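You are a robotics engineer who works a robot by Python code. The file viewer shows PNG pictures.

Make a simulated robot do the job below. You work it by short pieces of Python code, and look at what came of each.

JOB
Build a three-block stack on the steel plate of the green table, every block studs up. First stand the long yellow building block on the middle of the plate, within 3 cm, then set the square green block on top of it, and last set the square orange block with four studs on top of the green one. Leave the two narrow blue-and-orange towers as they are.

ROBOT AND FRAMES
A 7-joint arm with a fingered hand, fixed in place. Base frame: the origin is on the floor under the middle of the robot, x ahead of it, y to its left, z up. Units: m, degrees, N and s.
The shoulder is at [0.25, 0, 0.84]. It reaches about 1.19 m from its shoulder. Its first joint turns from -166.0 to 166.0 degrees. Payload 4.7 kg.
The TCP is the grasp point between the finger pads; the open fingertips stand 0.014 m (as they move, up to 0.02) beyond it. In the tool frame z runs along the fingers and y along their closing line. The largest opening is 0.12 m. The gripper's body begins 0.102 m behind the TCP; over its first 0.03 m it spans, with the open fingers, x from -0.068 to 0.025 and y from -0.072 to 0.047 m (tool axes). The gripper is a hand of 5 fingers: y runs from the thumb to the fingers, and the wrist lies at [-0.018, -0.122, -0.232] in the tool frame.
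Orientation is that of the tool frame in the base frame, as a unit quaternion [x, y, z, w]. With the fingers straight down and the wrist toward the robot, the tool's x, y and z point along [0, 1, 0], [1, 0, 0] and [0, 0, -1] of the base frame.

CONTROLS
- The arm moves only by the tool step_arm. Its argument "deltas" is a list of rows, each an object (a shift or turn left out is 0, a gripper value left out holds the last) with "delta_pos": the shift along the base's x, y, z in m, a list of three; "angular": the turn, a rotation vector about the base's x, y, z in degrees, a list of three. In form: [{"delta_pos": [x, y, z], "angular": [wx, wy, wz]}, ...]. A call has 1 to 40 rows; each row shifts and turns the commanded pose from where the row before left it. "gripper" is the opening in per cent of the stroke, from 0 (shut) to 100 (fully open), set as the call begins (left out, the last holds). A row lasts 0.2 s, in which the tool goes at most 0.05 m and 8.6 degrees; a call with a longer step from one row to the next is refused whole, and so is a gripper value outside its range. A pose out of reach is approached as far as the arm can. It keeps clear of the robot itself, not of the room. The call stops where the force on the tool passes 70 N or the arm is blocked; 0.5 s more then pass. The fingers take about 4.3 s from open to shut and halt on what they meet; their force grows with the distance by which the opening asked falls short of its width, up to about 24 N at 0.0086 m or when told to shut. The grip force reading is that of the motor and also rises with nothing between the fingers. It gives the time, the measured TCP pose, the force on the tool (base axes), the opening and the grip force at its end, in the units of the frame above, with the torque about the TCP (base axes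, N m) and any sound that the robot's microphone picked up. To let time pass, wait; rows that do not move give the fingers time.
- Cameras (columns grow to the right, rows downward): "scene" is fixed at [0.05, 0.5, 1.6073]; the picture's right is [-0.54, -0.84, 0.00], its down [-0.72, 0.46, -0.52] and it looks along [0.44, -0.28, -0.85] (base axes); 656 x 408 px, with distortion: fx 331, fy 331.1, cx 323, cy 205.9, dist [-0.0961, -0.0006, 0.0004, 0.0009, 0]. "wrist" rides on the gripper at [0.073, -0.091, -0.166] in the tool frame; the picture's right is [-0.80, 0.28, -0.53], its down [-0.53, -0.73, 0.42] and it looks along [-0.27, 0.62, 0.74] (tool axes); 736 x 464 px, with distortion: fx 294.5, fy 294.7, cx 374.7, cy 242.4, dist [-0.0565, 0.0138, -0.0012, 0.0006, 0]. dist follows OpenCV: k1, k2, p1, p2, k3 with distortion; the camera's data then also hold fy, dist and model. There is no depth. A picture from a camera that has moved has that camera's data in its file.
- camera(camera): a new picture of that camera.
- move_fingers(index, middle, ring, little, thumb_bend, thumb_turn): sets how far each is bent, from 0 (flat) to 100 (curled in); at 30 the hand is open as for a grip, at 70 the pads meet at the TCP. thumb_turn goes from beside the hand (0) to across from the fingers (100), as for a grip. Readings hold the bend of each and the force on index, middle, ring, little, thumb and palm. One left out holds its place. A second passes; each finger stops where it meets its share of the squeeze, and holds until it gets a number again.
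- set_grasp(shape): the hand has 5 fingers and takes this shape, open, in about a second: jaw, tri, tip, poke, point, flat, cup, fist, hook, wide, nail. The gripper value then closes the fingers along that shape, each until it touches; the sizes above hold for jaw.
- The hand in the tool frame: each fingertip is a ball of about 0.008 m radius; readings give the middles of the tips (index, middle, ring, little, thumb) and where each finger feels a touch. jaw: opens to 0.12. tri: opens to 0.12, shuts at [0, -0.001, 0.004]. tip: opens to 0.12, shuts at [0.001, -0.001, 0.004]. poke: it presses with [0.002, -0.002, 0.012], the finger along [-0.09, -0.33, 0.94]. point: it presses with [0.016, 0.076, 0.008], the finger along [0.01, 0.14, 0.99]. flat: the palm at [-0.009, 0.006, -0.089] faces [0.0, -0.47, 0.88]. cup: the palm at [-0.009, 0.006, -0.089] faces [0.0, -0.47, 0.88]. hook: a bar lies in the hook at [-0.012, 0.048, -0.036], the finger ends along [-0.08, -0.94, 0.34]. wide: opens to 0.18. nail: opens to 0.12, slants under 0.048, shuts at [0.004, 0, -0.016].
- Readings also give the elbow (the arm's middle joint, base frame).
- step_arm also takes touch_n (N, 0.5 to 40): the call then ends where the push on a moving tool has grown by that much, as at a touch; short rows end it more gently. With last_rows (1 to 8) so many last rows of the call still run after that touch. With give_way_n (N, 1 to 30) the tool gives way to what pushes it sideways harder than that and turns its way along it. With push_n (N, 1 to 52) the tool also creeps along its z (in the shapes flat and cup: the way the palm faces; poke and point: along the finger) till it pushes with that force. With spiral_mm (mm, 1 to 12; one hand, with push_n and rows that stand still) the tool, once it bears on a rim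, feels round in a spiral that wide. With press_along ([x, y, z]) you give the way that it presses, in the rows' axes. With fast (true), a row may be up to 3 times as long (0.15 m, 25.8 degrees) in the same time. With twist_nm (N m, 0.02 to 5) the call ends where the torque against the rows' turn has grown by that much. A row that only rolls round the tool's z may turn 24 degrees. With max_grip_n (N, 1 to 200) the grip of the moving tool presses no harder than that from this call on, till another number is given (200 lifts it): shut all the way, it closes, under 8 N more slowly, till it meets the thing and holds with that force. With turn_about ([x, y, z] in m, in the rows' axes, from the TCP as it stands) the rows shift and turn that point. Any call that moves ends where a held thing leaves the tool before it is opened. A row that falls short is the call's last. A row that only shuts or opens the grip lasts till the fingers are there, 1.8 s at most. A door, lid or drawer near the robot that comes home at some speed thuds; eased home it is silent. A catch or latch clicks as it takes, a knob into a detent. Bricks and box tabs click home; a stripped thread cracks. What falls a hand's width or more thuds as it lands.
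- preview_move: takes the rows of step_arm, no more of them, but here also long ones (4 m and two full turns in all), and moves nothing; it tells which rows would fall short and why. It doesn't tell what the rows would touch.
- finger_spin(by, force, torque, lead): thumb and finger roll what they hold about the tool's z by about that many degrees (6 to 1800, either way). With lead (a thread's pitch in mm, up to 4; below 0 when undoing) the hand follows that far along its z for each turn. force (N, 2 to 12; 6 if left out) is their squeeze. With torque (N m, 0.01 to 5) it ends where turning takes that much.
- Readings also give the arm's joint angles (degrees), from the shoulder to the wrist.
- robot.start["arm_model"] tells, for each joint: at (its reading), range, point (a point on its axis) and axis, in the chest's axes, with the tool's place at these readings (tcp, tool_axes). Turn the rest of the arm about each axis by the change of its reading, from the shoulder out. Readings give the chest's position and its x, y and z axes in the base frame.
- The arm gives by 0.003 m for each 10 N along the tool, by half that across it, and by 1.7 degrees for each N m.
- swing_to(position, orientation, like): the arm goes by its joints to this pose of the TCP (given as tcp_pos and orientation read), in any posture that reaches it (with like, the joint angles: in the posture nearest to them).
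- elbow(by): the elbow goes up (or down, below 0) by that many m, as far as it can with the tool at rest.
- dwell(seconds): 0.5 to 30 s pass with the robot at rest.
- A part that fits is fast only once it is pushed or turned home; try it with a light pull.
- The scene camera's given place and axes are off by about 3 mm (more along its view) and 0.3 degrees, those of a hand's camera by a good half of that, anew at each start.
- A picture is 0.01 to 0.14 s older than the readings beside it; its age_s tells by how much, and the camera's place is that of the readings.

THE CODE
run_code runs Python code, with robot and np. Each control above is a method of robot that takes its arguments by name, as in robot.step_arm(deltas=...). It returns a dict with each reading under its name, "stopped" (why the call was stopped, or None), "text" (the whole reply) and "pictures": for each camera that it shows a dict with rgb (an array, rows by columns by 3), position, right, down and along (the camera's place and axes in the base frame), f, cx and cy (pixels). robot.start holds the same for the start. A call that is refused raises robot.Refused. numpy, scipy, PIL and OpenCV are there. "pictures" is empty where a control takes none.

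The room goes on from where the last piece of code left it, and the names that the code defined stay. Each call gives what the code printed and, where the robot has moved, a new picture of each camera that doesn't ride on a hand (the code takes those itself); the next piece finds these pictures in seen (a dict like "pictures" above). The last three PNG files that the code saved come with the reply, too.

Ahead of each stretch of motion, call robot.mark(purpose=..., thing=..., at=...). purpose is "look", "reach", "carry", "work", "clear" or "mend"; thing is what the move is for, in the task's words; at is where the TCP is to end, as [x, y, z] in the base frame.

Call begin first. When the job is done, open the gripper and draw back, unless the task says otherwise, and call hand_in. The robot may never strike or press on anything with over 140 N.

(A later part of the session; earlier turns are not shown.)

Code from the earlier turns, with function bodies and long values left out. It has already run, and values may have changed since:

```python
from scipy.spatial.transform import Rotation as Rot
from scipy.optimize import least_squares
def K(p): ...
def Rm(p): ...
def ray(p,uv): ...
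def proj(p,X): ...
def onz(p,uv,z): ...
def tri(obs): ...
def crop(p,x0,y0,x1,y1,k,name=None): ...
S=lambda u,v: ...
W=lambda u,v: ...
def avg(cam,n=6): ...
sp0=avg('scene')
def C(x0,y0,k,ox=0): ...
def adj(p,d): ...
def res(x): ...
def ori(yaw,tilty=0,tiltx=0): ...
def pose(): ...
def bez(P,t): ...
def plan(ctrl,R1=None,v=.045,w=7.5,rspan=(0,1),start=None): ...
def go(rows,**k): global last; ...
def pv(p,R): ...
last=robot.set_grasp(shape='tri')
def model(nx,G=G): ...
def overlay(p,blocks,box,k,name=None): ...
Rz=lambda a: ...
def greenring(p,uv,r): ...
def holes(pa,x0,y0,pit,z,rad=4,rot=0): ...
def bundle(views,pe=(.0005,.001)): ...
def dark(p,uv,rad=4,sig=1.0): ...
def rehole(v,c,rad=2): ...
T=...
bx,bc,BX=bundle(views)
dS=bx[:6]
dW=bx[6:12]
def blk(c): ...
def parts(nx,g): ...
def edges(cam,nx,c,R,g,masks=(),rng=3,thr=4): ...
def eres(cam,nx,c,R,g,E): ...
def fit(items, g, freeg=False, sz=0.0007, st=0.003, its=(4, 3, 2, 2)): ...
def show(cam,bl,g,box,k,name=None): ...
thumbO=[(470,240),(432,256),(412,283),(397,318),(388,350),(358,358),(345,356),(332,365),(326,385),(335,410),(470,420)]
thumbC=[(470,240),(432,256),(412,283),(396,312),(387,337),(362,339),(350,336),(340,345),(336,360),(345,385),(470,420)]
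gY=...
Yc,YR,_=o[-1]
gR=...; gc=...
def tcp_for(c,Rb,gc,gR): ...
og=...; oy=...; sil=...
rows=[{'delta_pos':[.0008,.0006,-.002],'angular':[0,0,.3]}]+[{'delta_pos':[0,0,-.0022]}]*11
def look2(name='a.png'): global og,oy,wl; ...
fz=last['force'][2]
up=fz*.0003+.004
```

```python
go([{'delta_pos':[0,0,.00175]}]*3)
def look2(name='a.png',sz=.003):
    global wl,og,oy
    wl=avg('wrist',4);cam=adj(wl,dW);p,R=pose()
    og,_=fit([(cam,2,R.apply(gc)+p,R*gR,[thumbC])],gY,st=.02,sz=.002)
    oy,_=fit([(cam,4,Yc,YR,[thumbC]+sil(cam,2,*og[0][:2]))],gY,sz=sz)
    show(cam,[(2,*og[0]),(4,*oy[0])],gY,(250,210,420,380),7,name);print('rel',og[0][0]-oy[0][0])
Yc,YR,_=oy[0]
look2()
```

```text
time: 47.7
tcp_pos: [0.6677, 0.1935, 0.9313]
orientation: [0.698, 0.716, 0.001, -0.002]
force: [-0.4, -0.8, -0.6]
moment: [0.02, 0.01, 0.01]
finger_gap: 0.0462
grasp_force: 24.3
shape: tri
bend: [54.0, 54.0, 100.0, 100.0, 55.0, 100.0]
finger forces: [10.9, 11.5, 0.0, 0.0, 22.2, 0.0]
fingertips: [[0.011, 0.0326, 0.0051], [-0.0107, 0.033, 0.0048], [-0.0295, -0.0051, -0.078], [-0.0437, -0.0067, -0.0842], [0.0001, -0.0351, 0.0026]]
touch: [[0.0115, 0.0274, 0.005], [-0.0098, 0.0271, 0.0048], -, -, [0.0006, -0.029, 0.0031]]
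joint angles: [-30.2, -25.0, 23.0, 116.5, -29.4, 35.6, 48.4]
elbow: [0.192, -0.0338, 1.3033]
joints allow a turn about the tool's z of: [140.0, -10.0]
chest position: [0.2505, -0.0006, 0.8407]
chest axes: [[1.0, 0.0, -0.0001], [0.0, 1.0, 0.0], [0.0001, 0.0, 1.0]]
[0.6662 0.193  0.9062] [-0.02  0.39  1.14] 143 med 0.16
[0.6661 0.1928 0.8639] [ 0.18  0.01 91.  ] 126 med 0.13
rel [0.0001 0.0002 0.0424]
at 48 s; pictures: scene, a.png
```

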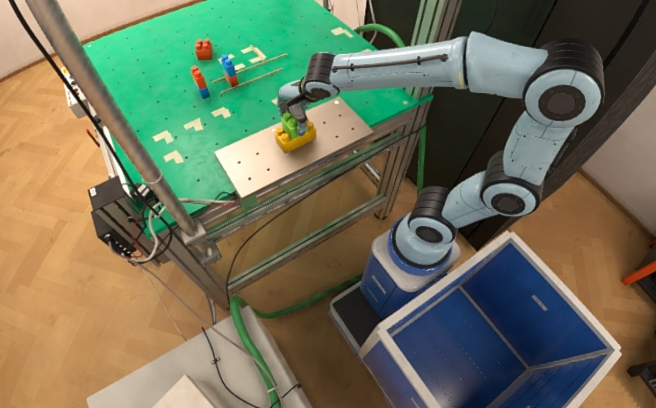

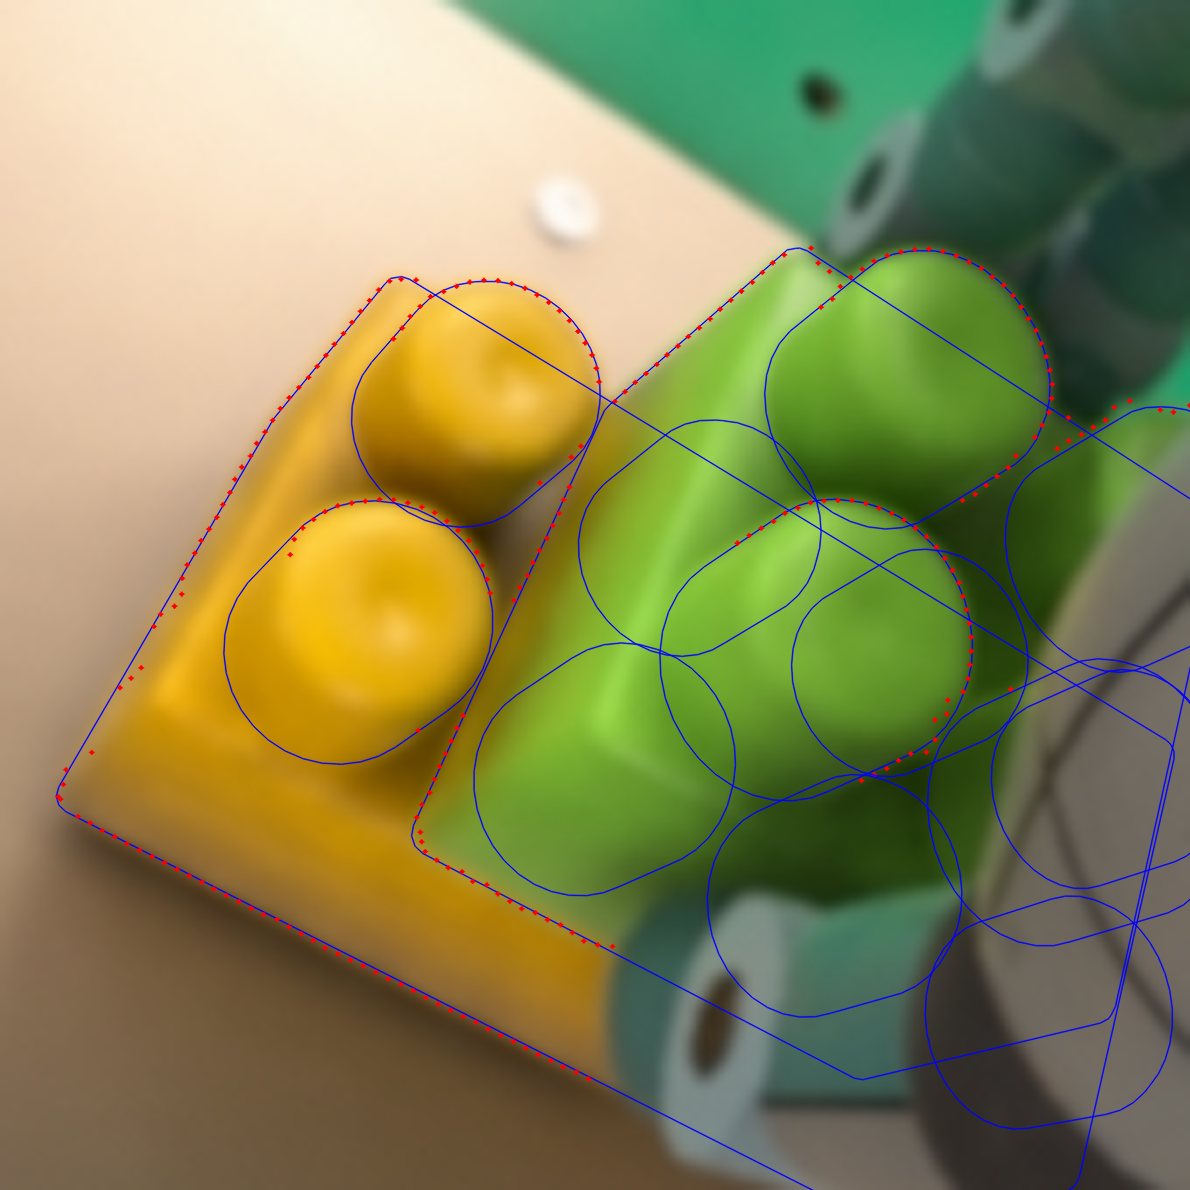

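```python
go([{'delta_pos':[0,0,-.0015]}]*3)
robot.mark(purpose='clear',thing='square green block',at=[.6675,.1935,.99])
go([{}],gripper=66)
w13=avg('wrist',4);r13=last;cam=adj(w13,dW)
og,_=fit([(cam,2,Yc+[0,0,.042],Rz(1),[thumbO])],gY)
oy,_=fit([(cam,4,Yc,YR,[thumbO]+sil(cam,2,*og[0][:2]))],gY)
Yc,YR,_=oy[0];Gc,GR,_=og[0]
p,_=pose()
rows=plan([p+[0,0,.08],p+[0,0,.15],[1.0,.22,1.05],[1.22,.25,1.05],[1.243,.255,1.02],[1.247,.256,.935]],ori(-26.5,24),rspan=(.22,.85),v=.042)
t=robot.preview_move(deltas=rows)['text'];print(len(rows),t)
print(p+np.cumsum([r['delta_pos'] for r in rows],0))
sa=adj(sp0,dS)
for n,uv in dict(t1a=(378,397),t1b=(402,388),t2a=(490,347),t2b=(514,338)).items(): print(n,onz(sa,S(*uv),.849))
for n,uv in dict(t1a=(337,270),t1b=(347,288),t2a=(457,223),t2b=(470,243)).items(): print(n,onz(sa,S(*uv),.949))
```

```text
time: 48.6
tcp_pos: [0.6682, 0.1951, 0.9299]
orientation: [0.699, 0.715, 0.001, -0.002]
force: [-0.7, -0.5, 0.8]
moment: [0.01, -0.01, -0.02]
finger_gap: 0.0462
grasp_force: 24.1
shape: tri
bend: [54.0, 54.0, 100.0, 100.0, 55.0, 100.0]
finger forces: [10.7, 11.7, 0.0, 0.0, 22.7, 0.0]
fingertips: [[0.011, 0.0326, 0.0051], [-0.0101, 0.0333, 0.0048], [-0.0295, -0.0051, -0.078], [-0.0437, -0.0067, -0.0842], [0.0001, -0.0351, 0.0026]]
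touch: [[0.0117, 0.0273, 0.0044], [-0.0098, 0.0275, 0.0048], -, -, [-0.0004, -0.0285, 0.0031]]
joint angles: [-30.2, -25.0, 23.3, 116.7, -29.8, 35.3, 48.9]
elbow: [0.1943, -0.0339, 1.3074]
joints allow a turn about the tool's z of: [140.0, -10.0]
chest position: [0.2505, -0.0006, 0.8407]
chest axes: [[1.0, 0.0, -0.0001], [0.0, 1.0, 0.0], [0.0001, 0.0, 1.0]]
time: 50.3
tcp_pos: [0.6677, 0.1943, 0.9274]
orientation: [0.697, 0.717, 0.001, -0.002]
force: [-0.7, 0.3, -0.5]
mean force: [-0.13, 0.09, 0.46]
moment: [0.01, 0.0, -0.01]
finger_gap: 0.0808
grasp_force: 0.1
shape: tri
bend: [44.0, 44.0, 95.0, 96.0, 43.0, 99.0]
finger forces: [0.0, 0.0, 0.0, 0.0, 0.0, 0.1]
fingertips: [[0.0115, 0.0486, 0.0053], [-0.01, 0.0481, 0.0045], [-0.03, -0.0076, -0.066], [-0.0429, -0.0098, -0.0737], [-0.0002, -0.0497, 0.0041]]
joint angles: [-30.2, -25.0, 23.4, 116.7, -29.8, 35.2, 48.9]
elbow: [0.1943, -0.0339, 1.3074]
joints allow a turn about the tool's z of: [140.0, -10.0]
chest position: [0.2505, -0.0006, 0.8407]
chest axes: [[1.0, 0.0, -0.0001], [0.0, 1.0, 0.0], [0.0001, 0.0, 1.0]]
[0.667  0.1924 0.902 ] [-0.11  0.04  1.55] 152 med 0.17
[0.6673 0.1921 0.8596] [ 0.07  0.02 91.7 ] 128 med 0.15
23 every row is in reach
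fingertips at the last pose, as now bent (base frame): [[1.295, 0.244, 0.936], [1.286, 0.227, 0.927], [1.215, 0.211, 0.984], [1.207, 0.198, 0.986], [1.203, 0.279, 0.932]]
[[0.6677 0.1943 0.9309]
 [0.6679 0.1943 0.9415]
 [0.6696 0.1944 0.959 ]
 [0.6779 0.1951 0.9821]
 [0.6996 0.197  1.0047]
 [0.734  0.1999 1.0216]
 [0.7729 0.2034 1.0321]
 [0.8127 0.2071 1.0387]
 [0.8528 0.2109 1.0428]
 [0.893  0.2149 1.0451]
 [0.9333 0.2189 1.046 ]
 [0.9736 0.223  1.0457]
 [1.0139 0.2273 1.0443]
 [1.0541 0.2316 1.0418]
 [1.0941 0.2361 1.0378]
 [1.1339 0.2408 1.0318]
 [1.1731 0.2455 1.0228]
 [1.2085 0.2501 1.0085]
 [1.2325 0.2535 0.9884]
 [1.2429 0.2552 0.9664]
 [1.246  0.2558 0.949 ]
 [1.2468 0.256  0.9385]
 [1.247  0.256  0.935 ]]
t1a [1.0156 0.3559 0.849 ]
t1b [1.0146 0.334  0.849 ]
t2a [1.0213 0.2479 0.849 ]
t2b [1.0205 0.2249 0.849 ]
t1a [1.0568 0.3464 0.949 ]
t1b [1.0288 0.3479 0.949 ]
t2a [1.0592 0.2386 0.949 ]
t2b [1.0264 0.2406 0.949 ]
at 50 s; pictures: scene
```

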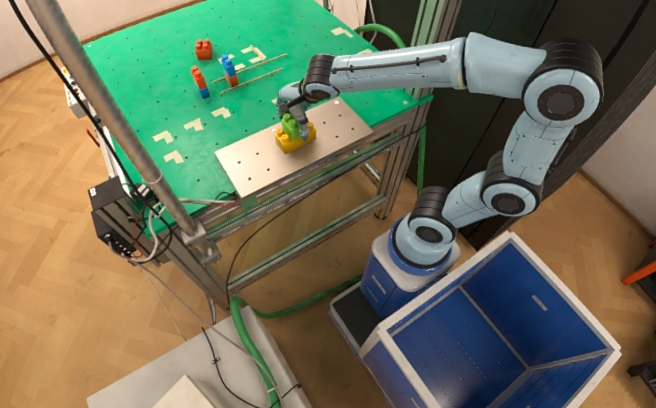

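```python
robot.mark(purpose='reach',thing='square orange block with four studs',at=[1.25,.2575,.875])
go(rows)
w14=avg('wrist');r14=last;cam=adj(w14,dW)
oo,_=fit([(cam,2,[1.2505,.2585,bx[14]],Rz(-26.5),[thumbO])],gY,its=(7,5,3,2,2))
show(cam,[(2,*oo[0])],gY,(260,240,420,400),7,'a.png');crop(w14,0,0,736,464,2,'b.png');
```

```text
time: 55.4
tcp_pos: [1.2461, 0.2553, 0.9345]
orientation: [0.833, 0.513, 0.174, -0.11]
force: [0.4, 0.0, 0.0]
moment: [-0.03, -0.02, -0.01]
finger_gap: 0.0809
grasp_force: 0.1
shape: tri
bend: [44.0, 43.0, 95.0, 96.0, 43.0, 99.0]
finger forces: [0.0, 0.0, 0.0, 0.0, 0.2, 0.0]
fingertips: [[0.0115, 0.0486, 0.0053], [-0.01, 0.0481, 0.0045], [-0.03, -0.0076, -0.066], [-0.0429, -0.0098, -0.0737], [-0.0002, -0.0497, 0.0041]]
joint angles: [-14.1, 57.6, 3.0, 23.4, -10.4, 54.4, 51.7]
elbow: [0.6785, 0.1085, 1.052]
joints allow a turn about the tool's z of: [0.0, -70.0]
chest position: [0.2505, -0.0005, 0.8407]
chest axes: [[1.0, 0.0, -0.0001], [0.0, 1.0, -0.0001], [0.0001, 0.0001, 1.0]]
[1.2554 0.2594 0.8486] [  0.02  -0.01 -30.7 ] 140 med 0.24
at 55 s; pictures: scene, a.png, b.png
```

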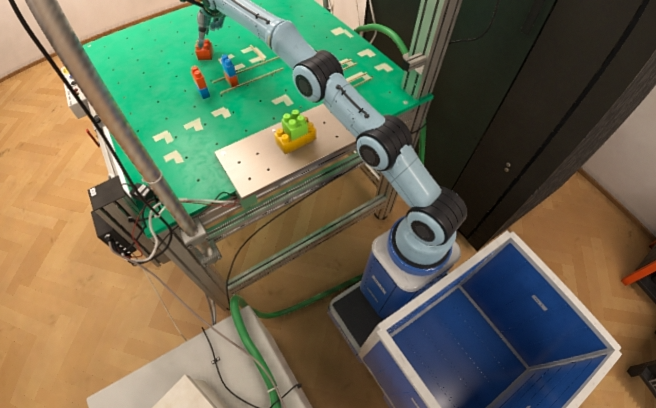

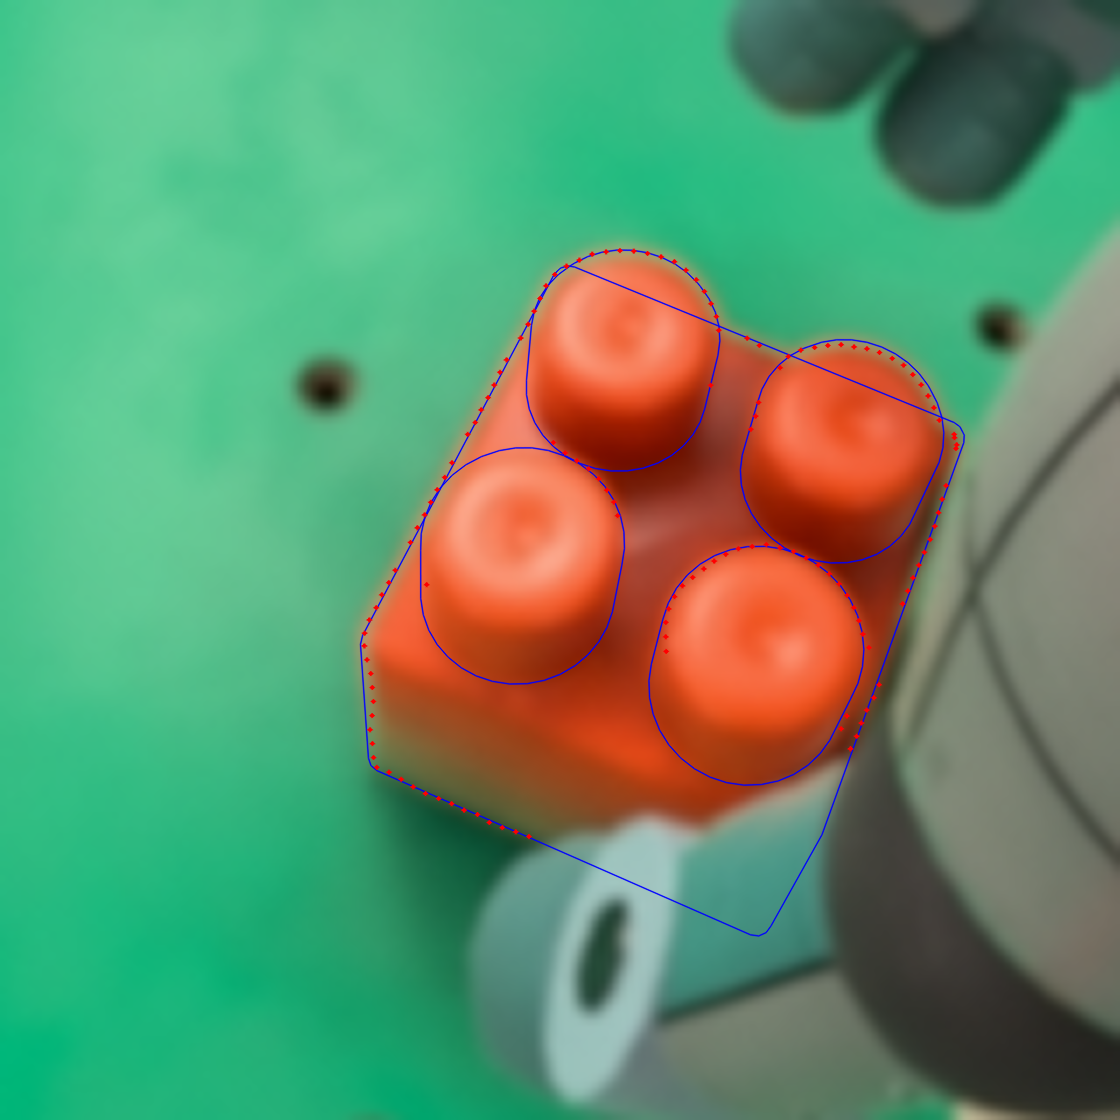

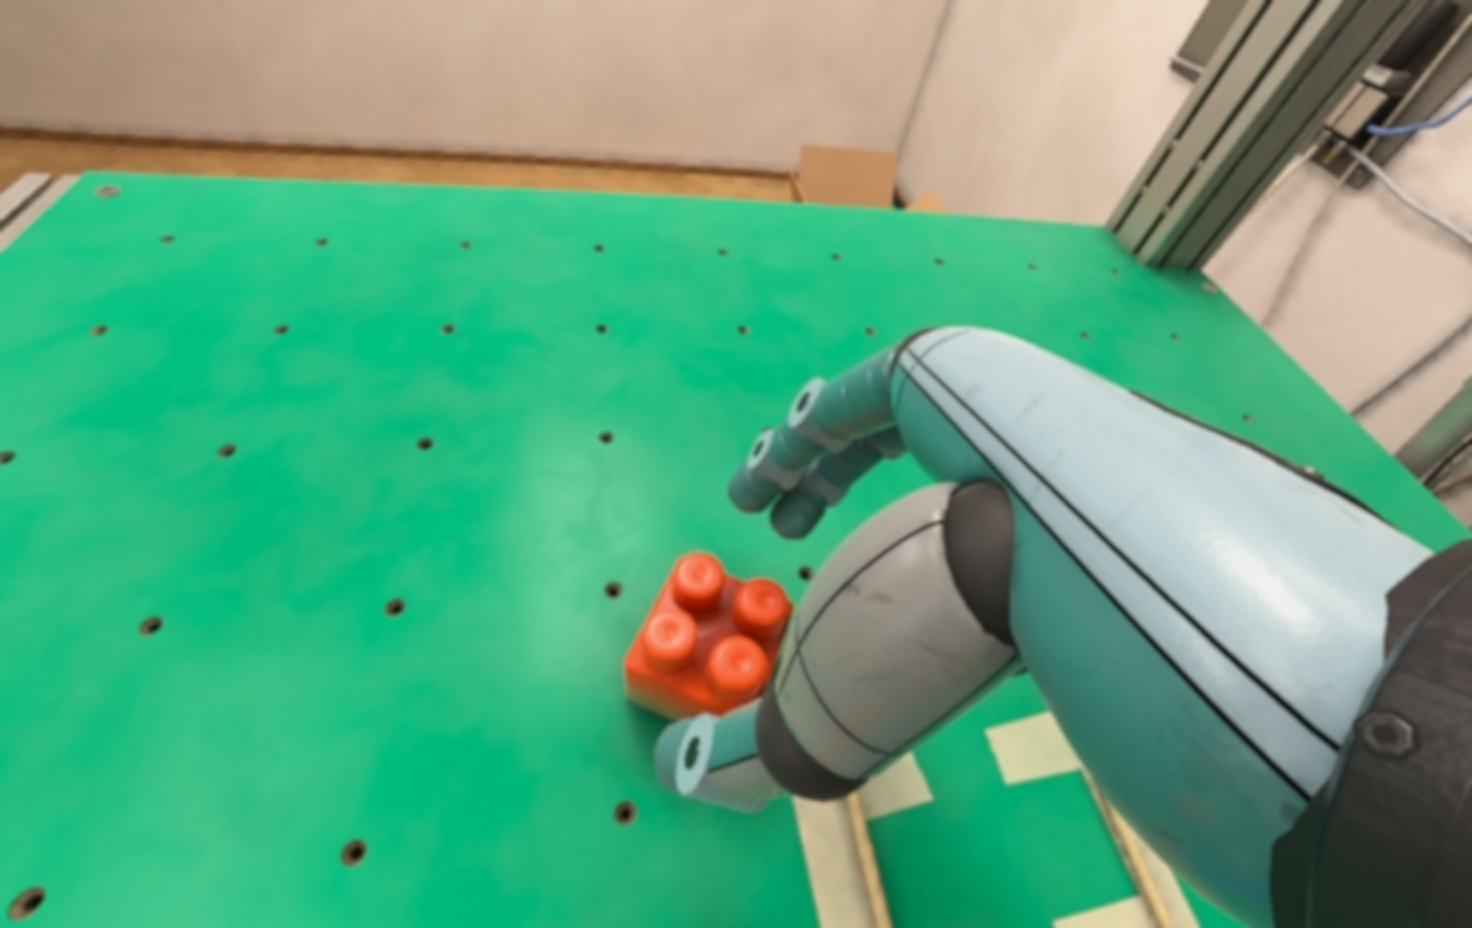

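```python
am=robot.start['arm_model'];CH=np.array([.2505,-.0006,.8407])
def fk(q):
    R=Rot.identity();t=np.zeros(3);P=[]
    for i in range(7):
        pt=np.array(am['point'][i]);P.append(R.apply(pt)+t+CH)
        r=Rot.from_rotvec(np.array(am['axis'][i])*np.radians(q[i]-am['at'][i]));t=t+R.apply(pt-r.apply(pt));R=R*r
    return R.apply(am['tcp'])+t+CH,R*Rot.from_matrix(np.array(am['tool_axes']).T),np.array(P)
def ik(p,R,j3,q0=None):
    def f(q):a,b,_=fk(q);return np.r_[(a-p)*1000,np.degrees((b*R.inv()).as_rotvec())*3,(q[2]-j3)*3]
    o=least_squares(f,q0 if q0 is not None else last['joint angles']);return o.x,o.cost
print(fk(last['joint angles'])[::2])
for ty,tx in [(24,0),(28,0),(30,0),(32,0),(35,0),(28,-4),(28,4)]:
    for j3 in (3,12):
        q,c=ik(np.array([1.2555,.2575,.874]),ori(-30.7,ty,tx),j3);print(ty,tx,q.round(1),round(c,2),fk(q)[2][3],fk(q)[2][5])
s14=avg('scene');crop(s14,180,0,460,200,5,'a.png')
sa=adj(s14,dS);P=fk(last['joint angles'])[2];print((proj(sa,P)-[180,0])*5,np.linalg.norm(P-sa['position'],axis=1))
```

```text
(array([1.2468, 0.2537, 0.9356]), array([[ 0.2505, -0.0006,  0.6808],
       [ 0.2504, -0.0006,  0.8408],
       [ 0.45  ,  0.0495,  0.9714],
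       [ 0.6763,  0.1063,  1.0541],
       [ 0.8055,  0.1388,  1.1109],
       [ 1.0891,  0.21  ,  1.1417],
       [ 1.1366,  0.2113,  1.0903]]))
24 0 [-15.   57.6   3.   31.8 -16.2  47.   60.5] 0.0 [0.6745 0.1127 1.0543] [1.0936 0.2248 1.0789]
24 0 [-15.   54.9  12.   23.4 -15.6  49.   59.7] 0.0 [0.6757 0.113  1.0379] [1.0936 0.2248 1.0789]
28 0 [-14.3  54.8   3.   38.3 -14.4  40.3  61.8] 0.0 [0.6655 0.1053 1.075 ] [1.0865 0.2127 1.0707]
28 0 [-14.3  51.6  12.   30.9 -13.9  41.9  61.2] 0.0 [0.6655 0.1053 1.0625] [1.0865 0.2127 1.0707]
30 0 [-14.   53.8   3.   41.1 -13.3  37.2  62.2] 0.0 [0.6617 0.1018 1.083 ] [1.083  0.2069 1.0662]
30 0 [-14.   50.4  12.   33.9 -12.9  38.7  61.7] 0.0 [0.6614 0.1018 1.0716] [1.083  0.2069 1.0662]
32 0 [-13.7  52.8   3.   43.6 -12.1  34.2  62.5] 0.0 [0.6583 0.0986 1.0899] [1.0796 0.2012 1.0615]
32 0 [-13.7  49.3  12.   36.6 -11.7  35.6  62. ] 0.0 [0.6578 0.0985 1.0793] [1.0796 0.2012 1.0615]
35 0 [-13.2  51.6   3.   46.9 -10.1  29.9  62.4] 0.0 [0.6539 0.0941 1.0987] [1.0747 0.1929 1.054 ]
35 0 [-13.2  48.   12.   40.2  -9.7  31.2  62. ] 0.0 [0.6531 0.0939 1.089 ] [1.0747 0.1929 1.054 ]
28 -4 [-15.3  53.1   3.   42.9 -22.4  36.3  69.3] 0.0 [0.6565 0.1102 1.088 ] [1.075  0.2245 1.0626]
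28 -4 [-15.3  49.6  12.   35.9 -21.7  37.6  68.4] 0.0 [0.656  0.1101 1.0772] [1.075  0.2245 1.0626]
28 4 [-13.4  57.3   3.   32.5  -7.7  45.5  55.8] 0.0 [0.6765 0.1007 1.0564] [1.0987 0.201  1.0777]
28 4 [-13.4  54.5  12.   24.2  -7.5  47.6  55.5] 0.0 [0.6776 0.1009 1.0405] [1.0987 0.201  1.0777]
[[1204.7606 1201.1142]
 [1281.2501 1073.9055]
 [1019.46    709.7966]
 [ 689.9462  375.1697]
 [ 508.0783  180.5629]
 [ 174.1328  -40.2133]
 [ 163.8154   13.013 ]] [1.0718 0.9368 0.8755 0.9233 0.9731 1.1747 1.2372]
at 55 s; pictures: a.png
```

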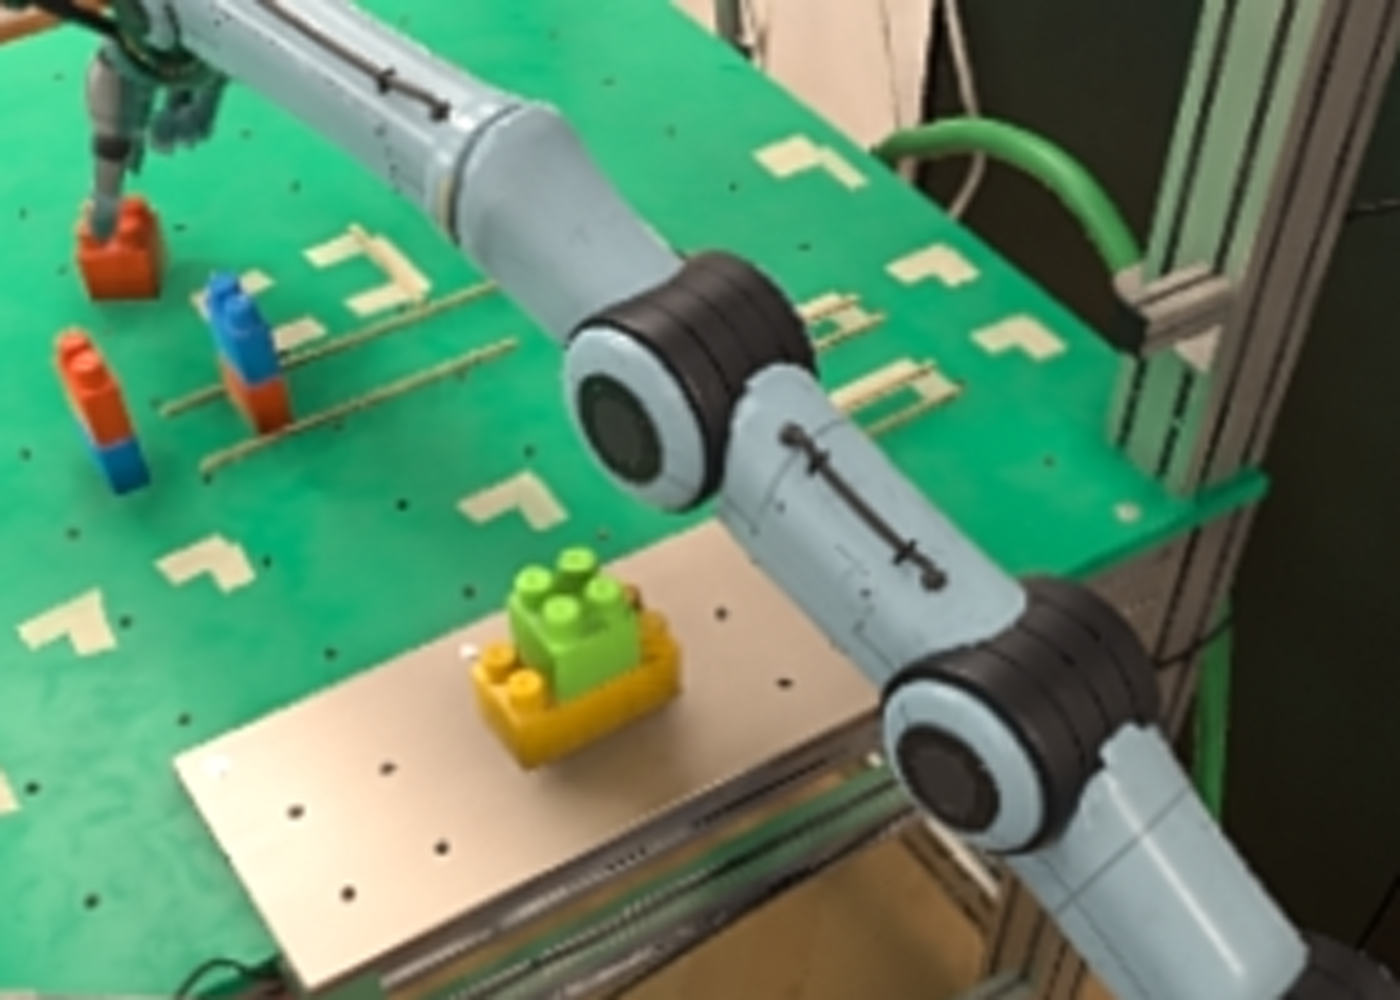

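```python
Rg=ori(-30.7,27);pg=oo[0][0]+[0,0,.0225]-Rg.apply([0,-.001,.004]);print(pg)
robot.mark(purpose='reach',thing='square orange block with four studs',at=pg.tolist())
rows=plan([pg+[0,0,.04],pg+[0,0,.02],pg],Rg,v=.016,rspan=(0,.6))
t=robot.preview_move(deltas=rows)['text'];print(len(rows),t)
if t.startswith('every'):
  go(rows,gripper=62)
  if not last['stopped'] and max(last['finger forces'])<1:
    go([{}],gripper=0)
    w15=avg('wrist',4);r15=last;cam=adj(w15,dW)
    o,_=fit([(cam,2,oo[0][0],oo[0][1],[thumbC])],gY)
    show(cam,[(2,*o[0])],gY,(270,220,420,370),7,'a.png')
    p,R=T(r15);oc=R.inv().apply(o[0][0]-p);oR=R.inv()*o[0][1];print(oc)
```

```text
[1.2554 0.2574 0.8747]
6 every row is in reach
fingertips at the last pose, as now bent (base frame): [[1.303, 0.243, 0.877], [1.294, 0.227, 0.867], [1.22, 0.213, 0.921], [1.21, 0.201, 0.922], [1.214, 0.285, 0.872]]
time: 57.1
tcp_pos: [1.2556, 0.2576, 0.8757]
orientation: [0.845, 0.482, 0.203, -0.113]
force: [-0.5, -0.1, -0.7]
moment: [0.0, 0.01, 0.0]
finger_gap: 0.0764
grasp_force: 0.0
shape: tri
bend: [45.0, 45.0, 95.0, 96.0, 44.0, 99.0]
finger forces: [0.0, 0.0, 0.1, 0.0, 0.0, 0.0]
fingertips: [[0.0106, 0.0455, 0.0053], [-0.0101, 0.0459, 0.0049], [-0.03, -0.0076, -0.066], [-0.0425, -0.0103, -0.0731], [0.0007, -0.0457, 0.0034]]
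joint angles: [-14.5, 52.9, 10.8, 29.6, -14.7, 43.8, 60.9]
elbow: [0.6704, 0.1074, 1.055]
joints allow a turn about the tool's z of: [10.0, -80.0]
chest position: [0.2505, -0.0005, 0.8407]
chest axes: [[1.0, 0.0, -0.0002], [0.0, 1.0, -0.0001], [0.0002, 0.0001, 1.0]]
time: 59.2
tcp_pos: [1.2556, 0.2575, 0.8757]
orientation: [0.845, 0.482, 0.203, -0.113]
force: [1.0, 0.4, -0.5]
mean force: [0.1, -0.11, 0.08]
moment: [0.04, 0.01, 0.01]
finger_gap: 0.046
grasp_force: 23.3
shape: tri
bend: [55.0, 55.0, 99.0, 100.0, 55.0, 100.0]
finger forces: [11.8, 11.5, 0.0, 0.0, 23.4, 0.1]
fingertips: [[0.0103, 0.0308, 0.0047], [-0.0112, 0.0297, 0.0051], [-0.0291, -0.0076, -0.0725], [-0.0423, -0.0092, -0.0801], [0.0, -0.0364, 0.0036]]
touch: [[0.0098, 0.0249, 0.0052], [-0.0107, 0.0256, 0.005], -, -, [0.0003, -0.0313, 0.0036]]
joint angles: [-14.5, 52.9, 10.8, 29.6, -14.7, 43.8, 60.9]
elbow: [0.6704, 0.1074, 1.055]
joints allow a turn about the tool's z of: [10.0, -80.0]
chest position: [0.2505, -0.0005, 0.8407]
chest axes: [[1.0, 0.0, -0.0002], [0.0, 1.0, -0.0001], [0.0002, 0.0001, 1.0]]
[1.2545 0.2598 0.8484] [  0.08  -0.05 -31.38] 151 med 0.29
[-0.0111 -0.0023  0.025 ]
at 59 s; pictures: scene, a.png
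```

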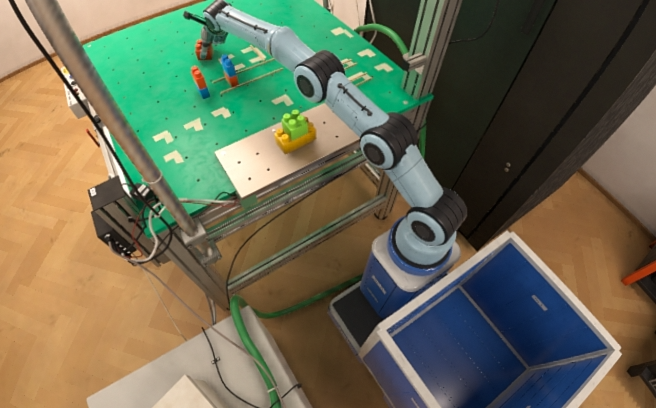

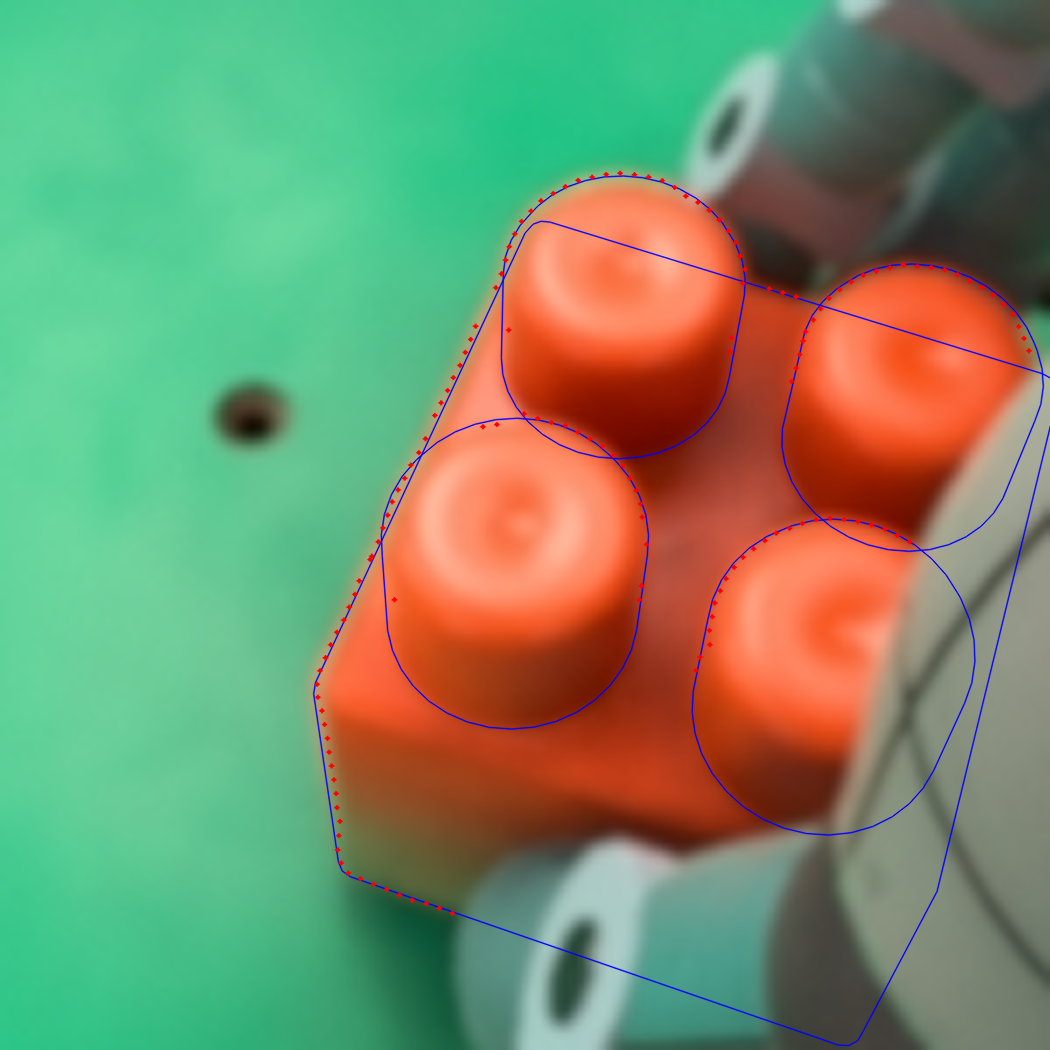

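```python
p,Rn=pose()
for yaw in (1.6,-88.4,91.6):
    pt,Rt=tcp_for(Gc+[0,0,.0577+.008],Rz(yaw),oc,oR)
    rows=plan([p+[-.005,0,.10],p+[-.02,0,.21],[1.0,.23,1.07],pt+[0.02,.0,.07],pt+[0,0,.05],pt],Rt,rspan=(.25,.88),v=.032)
    print(yaw,pt,len(rows),robot.preview_move(deltas=rows+[{'delta_pos':[0,0,-.035]}])['text'].split('\n')[0])
    q,c=ik(pt,Rt,20,[-20,-25,20,115,0,40,0]);print(q.round(1),c,fk(q)[2][[3,5]])
pt,Rt=tcp_for(Gc+[0,0,.0577+.008],Rz(1.6),oc,oR)
rows=plan([p+[-.005,0,.10],p+[-.02,0,.21],[1.0,.23,1.07],pt+[0.02,.0,.07],pt+[0,0,.05],pt],Rt,rspan=(.25,.88),v=.032)
for X in (p+np.cumsum([r['delta_pos'] for r in rows],0))[:18]:
    q,c=ik(X,Rn,8);print(X,round(c,1),fk(q)[2][3])
```

```text
1.6 [0.6692 0.1912 0.995 ] 30 every row is in reach
[-12.4 -28.8  20.  118.9  29.3  30.5  -1. ] 3.2716120374753344e-26 [[ 0.14   -0.025   1.3018]
 [ 0.5509  0.0657  1.1938]]
-88.4 [0.6658 0.1902 0.995 ] 30 every row is in reach
[-46.8 -14.3  20.  106.1 -43.4  83.7 154.7] 2.2992230198031138e-26 [[0.2549 0.0041 1.3154]
 [0.5402 0.3084 1.1938]]
91.6 [0.6682 0.1946 0.995 ] 35 every row is in reach
[ -8.1   0.5  20.   89.1  39.7  92.5 -81.4] 2.344656403247767e-19 [[0.3761 0.0172 1.2982]
 [0.7937 0.0763 1.1938]]
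[1.2555 0.2575 0.8778] 0.0 [0.6672 0.1074 1.0647]
[1.2551 0.2575 0.8841] 0.0 [0.6671 0.1074 1.0649]
[1.2544 0.2575 0.8947] 0.0 [0.6669 0.1075 1.0653]
[1.2528 0.2574 0.9094] 0.0 [0.6663 0.1075 1.0663]
[1.2492 0.2572 0.9281] 0.0 [0.6646 0.1074 1.0695]
[1.2419 0.2565 0.9502] 0.0 [0.6592 0.1066 1.0794]
[1.2282 0.2552 0.9739] 0.0 [0.646  0.1042 1.1016]
[1.2067 0.2529 0.9962] 0.0 [0.6233 0.0998 1.1347]
[1.1803 0.25   1.0135] 0.0 [0.5957 0.0943 1.1684]
[1.1516 0.2468 1.0265] 0.0 [0.5663 0.0882 1.1984]
[1.1216 0.2433 1.0361] 0.0 [0.5364 0.0818 1.2241]
[1.0909 0.2398 1.0434] 0.0 [0.5065 0.0752 1.246 ]
[1.0598 0.2362 1.0488] 0.0 [0.4767 0.0684 1.2645]
[1.0286 0.2325 1.0528] 0.0 [0.4472 0.0613 1.2801]
[0.9972 0.2289 1.0556] 0.0 [0.4179 0.0538 1.293 ]
[0.9657 0.2252 1.0575] 0.0 [0.3887 0.046  1.3036]
[0.9342 0.2215 1.0585] 0.0 [0.3597 0.0377 1.3121]
[0.9027 0.2178 1.0587] 0.0 [0.3309 0.0288 1.3185]
at 59 s; pictures: scene
```

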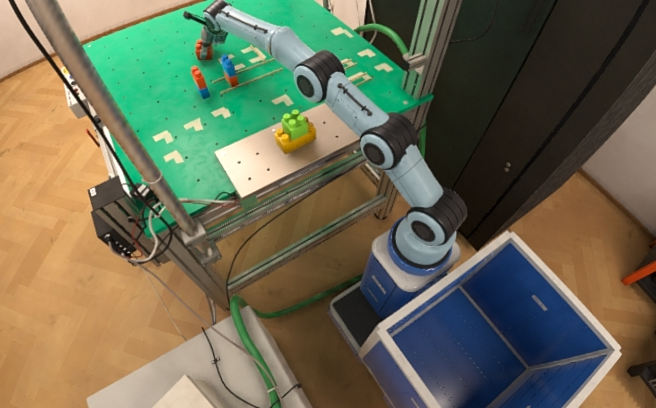

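```python
robot.mark(purpose='carry',thing='square orange block with four studs',at=[float(pt[0]),float(pt[1]),.971])
go(rows)
def look3(name='a.png',th=None,sz=.0007):
    global wl,og,oy,oo
    th=th or thumbC
    wl=avg('wrist',5);cam=adj(wl,dW);p,R=pose()
    oo,_=fit([(cam,2,R.apply(oc)+p,R*oR,[th])],gY,st=.01,sz=.001)
    m=[th]+sil(cam,2,*oo[0][:2])
    oy,_=fit([(cam,4,Yc,YR,m+sil(cam,2,Gc,GR))],gY,sz=sz)
    gp=oy[0][0]+oy[0][1].apply([0,0,.042])
    show(cam,[(2,*oo[0]),(2,gp,oy[0][1],None),(4,*oy[0])],gY,(260,220,430,400),7,name);print('rel',oo[0][0]-oy[0][0])
look3();crop(wl,260,220,430,400,7,'b.png');
```

```text
time: 65.8
tcp_pos: [0.6689, 0.1921, 0.9945]
orientation: [0.675, 0.7, 0.161, -0.17]
force: [0.4, 0.0, 1.2]
moment: [0.03, -0.03, 0.01]
finger_gap: 0.0457
grasp_force: 24.1
shape: tri
bend: [55.0, 55.0, 100.0, 100.0, 55.0, 100.0]
finger forces: [11.8, 11.6, 0.1, 0.1, 23.3, 0.0]
fingertips: [[0.0103, 0.0308, 0.0047], [-0.0112, 0.0297, 0.0051], [-0.0301, -0.0045, -0.0776], [-0.0442, -0.0072, -0.0842], [0.0, -0.0364, 0.0036]]
touch: [[0.0103, 0.025, 0.0048], [-0.011, 0.0247, 0.0051], -, -, [0.0002, -0.0314, 0.004]]
joint angles: [-12.2, -36.7, 33.5, 110.3, 27.3, 33.3, 1.7]
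elbow: [0.1357, -0.0252, 1.2798]
joints allow a turn about the tool's z of: [170.0, -170.0]
chest position: [0.2505, -0.0006, 0.8407]
chest axes: [[1.0, 0.0, -0.0001], [0.0, 1.0, 0.0], [0.0001, 0.0, 1.0]]
[0.6669 0.1925 0.9665] [0.36 0.21 1.58] 153 med 0.24
[0.6666 0.1934 0.8594] [ 0.07  0.02 91.51] 97 med 0.14
rel [ 0.0003 -0.0009  0.1071]
at 66 s; pictures: scene, a.png, b.png
```

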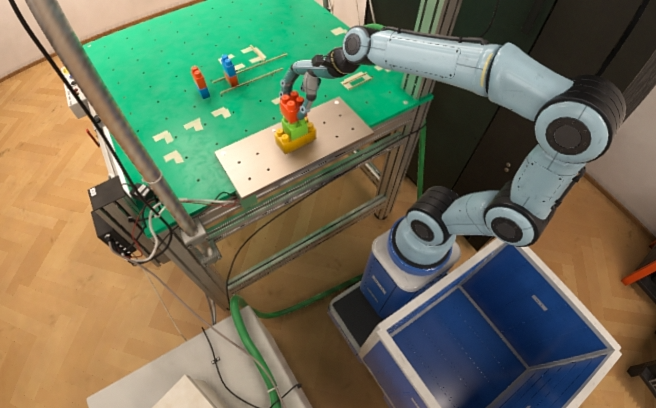

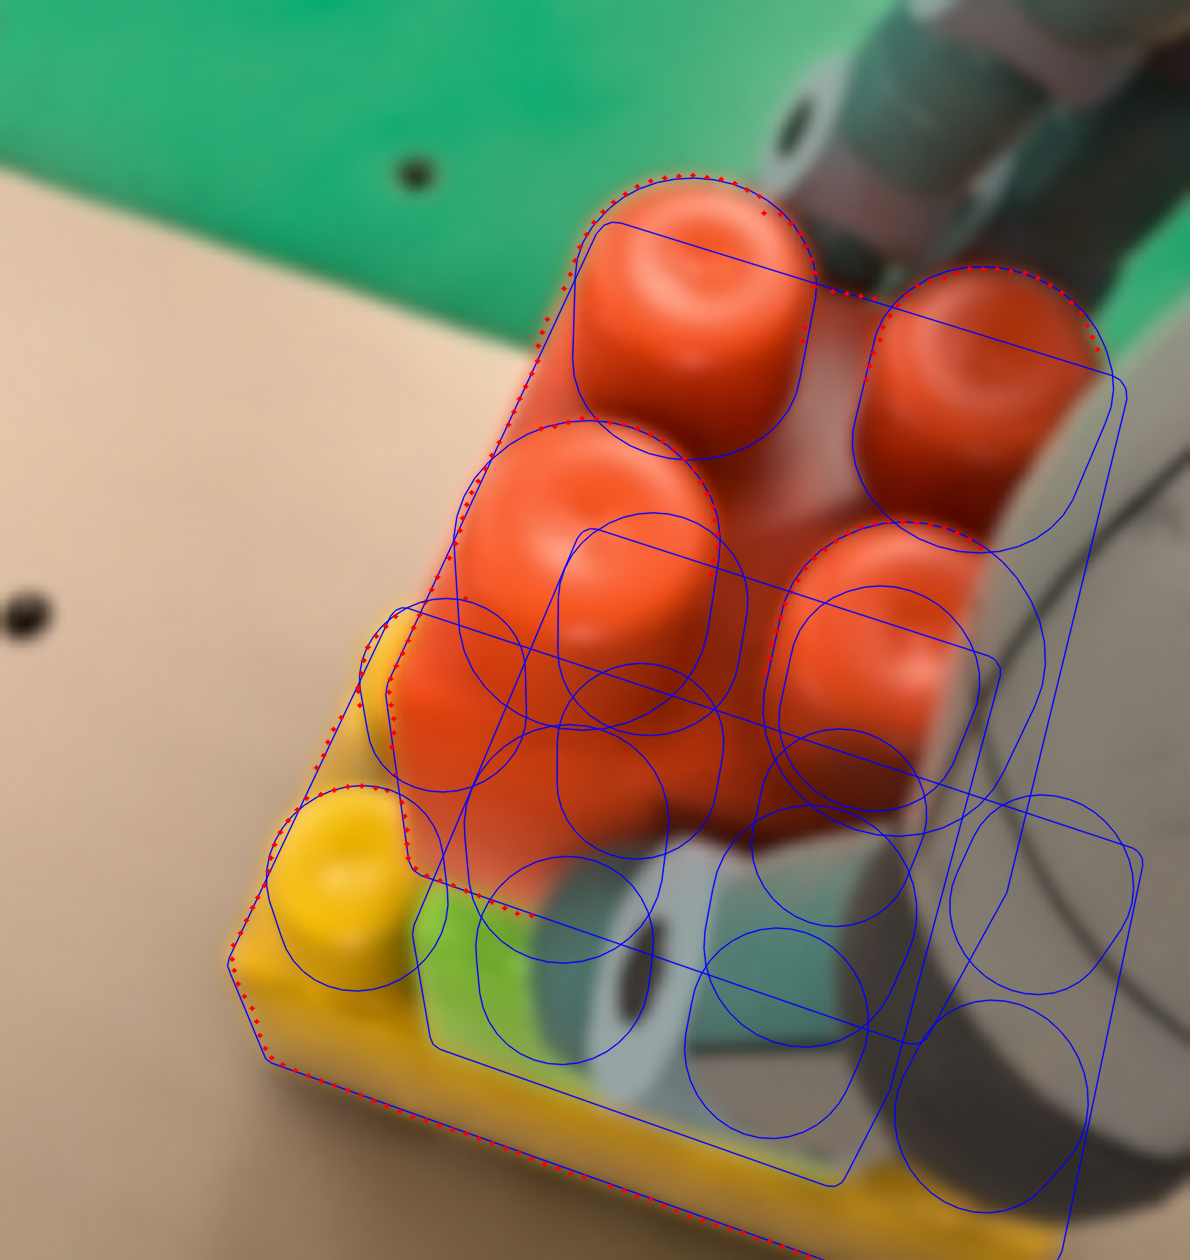

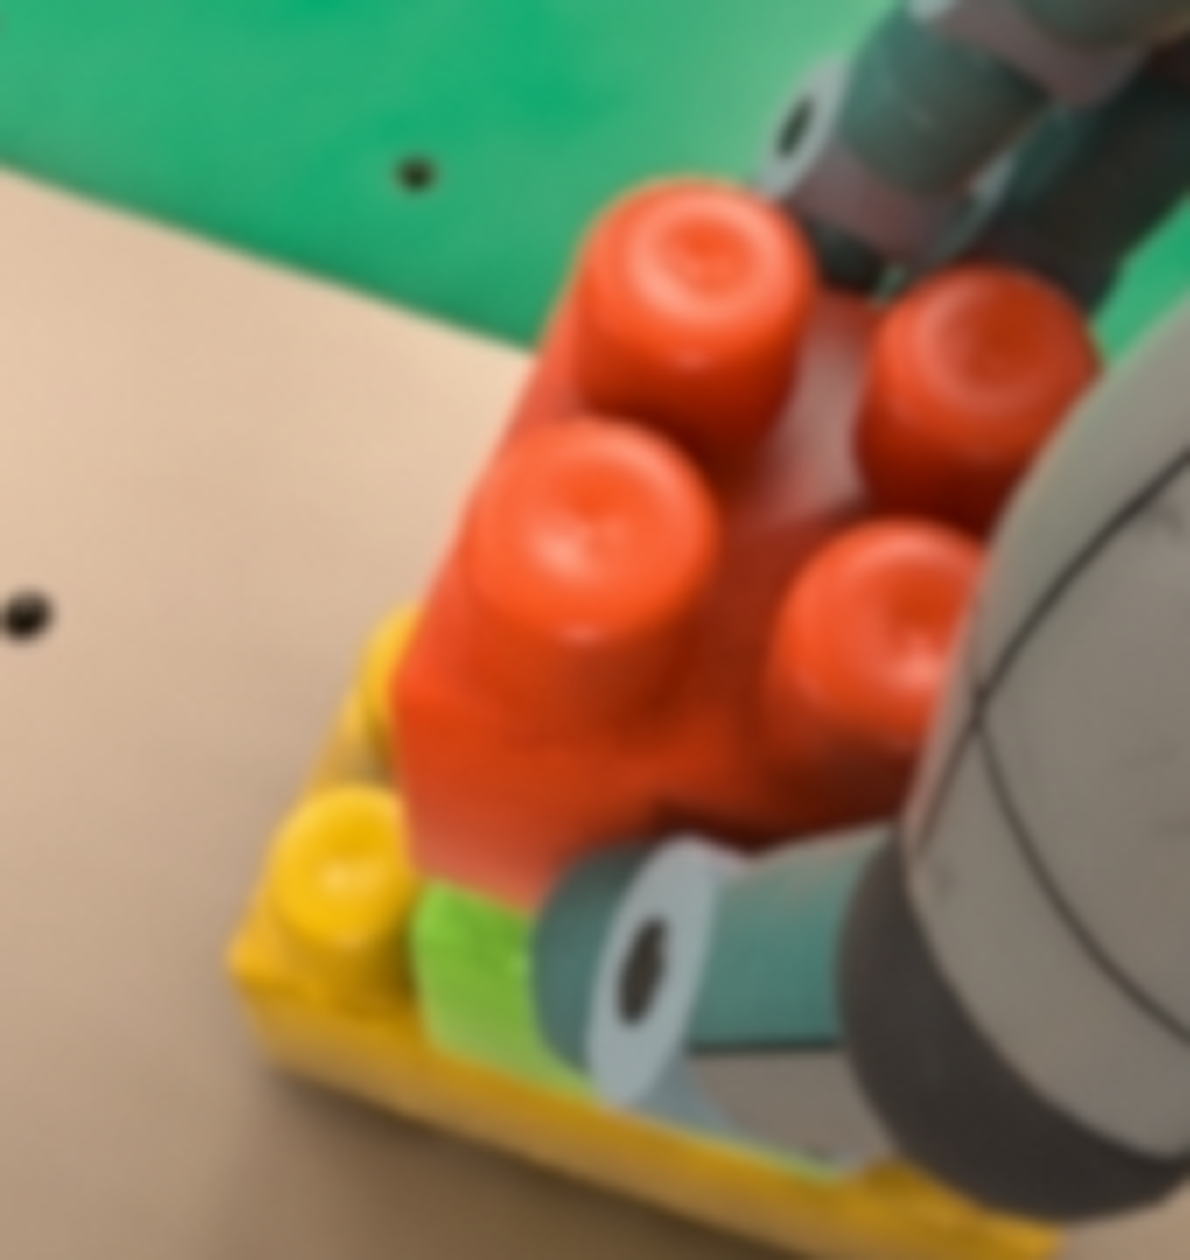

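```python
rows=[{'delta_pos':[-.0003,.0008,-.002]}]+[{'delta_pos':[0,0,-.0021]}]*11
go(rows,touch_n=5)
look3()
```

```text
time: 68.6
tcp_pos: [0.6683, 0.1927, 0.9722]
orientation: [0.674, 0.701, 0.161, -0.169]
force: [-1.2, -0.5, 3.3]
moment: [0.01, -0.03, 0.04]
finger_gap: 0.0457
grasp_force: 23.8
shape: tri
bend: [55.0, 56.0, 100.0, 100.0, 55.0, 100.0]
finger forces: [11.6, 11.6, 0.0, 0.1, 24.0, 0.0]
fingertips: [[0.0103, 0.0308, 0.0047], [-0.0112, 0.0297, 0.0051], [-0.0301, -0.0045, -0.0776], [-0.0442, -0.0072, -0.0842], [0.0, -0.0364, 0.0036]]
touch: [[0.0097, 0.0254, 0.0053], [-0.0104, 0.0252, 0.005], -, -, [0.0004, -0.0308, 0.0033]]
joint angles: [-12.4, -37.2, 35.5, 111.7, 29.4, 30.7, -0.8]
elbow: [0.1404, -0.0279, 1.2802]
joints allow a turn about the tool's z of: [0.0, -170.0]
chest position: [0.2504, -0.0006, 0.8407]
chest axes: [[1.0, 0.0, 0.0], [0.0, 1.0, 0.0], [0.0, 0.0, 1.0]]
[0.6659 0.1938 0.9437] [-0.18  0.14  1.76] 154 med 0.25
[0.6653 0.1936 0.8595] [ 0.07  0.03 91.24] 72 med 0.15
rel [0.0006 0.0002 0.0842]
at 69 s; pictures: scene, a.png
```

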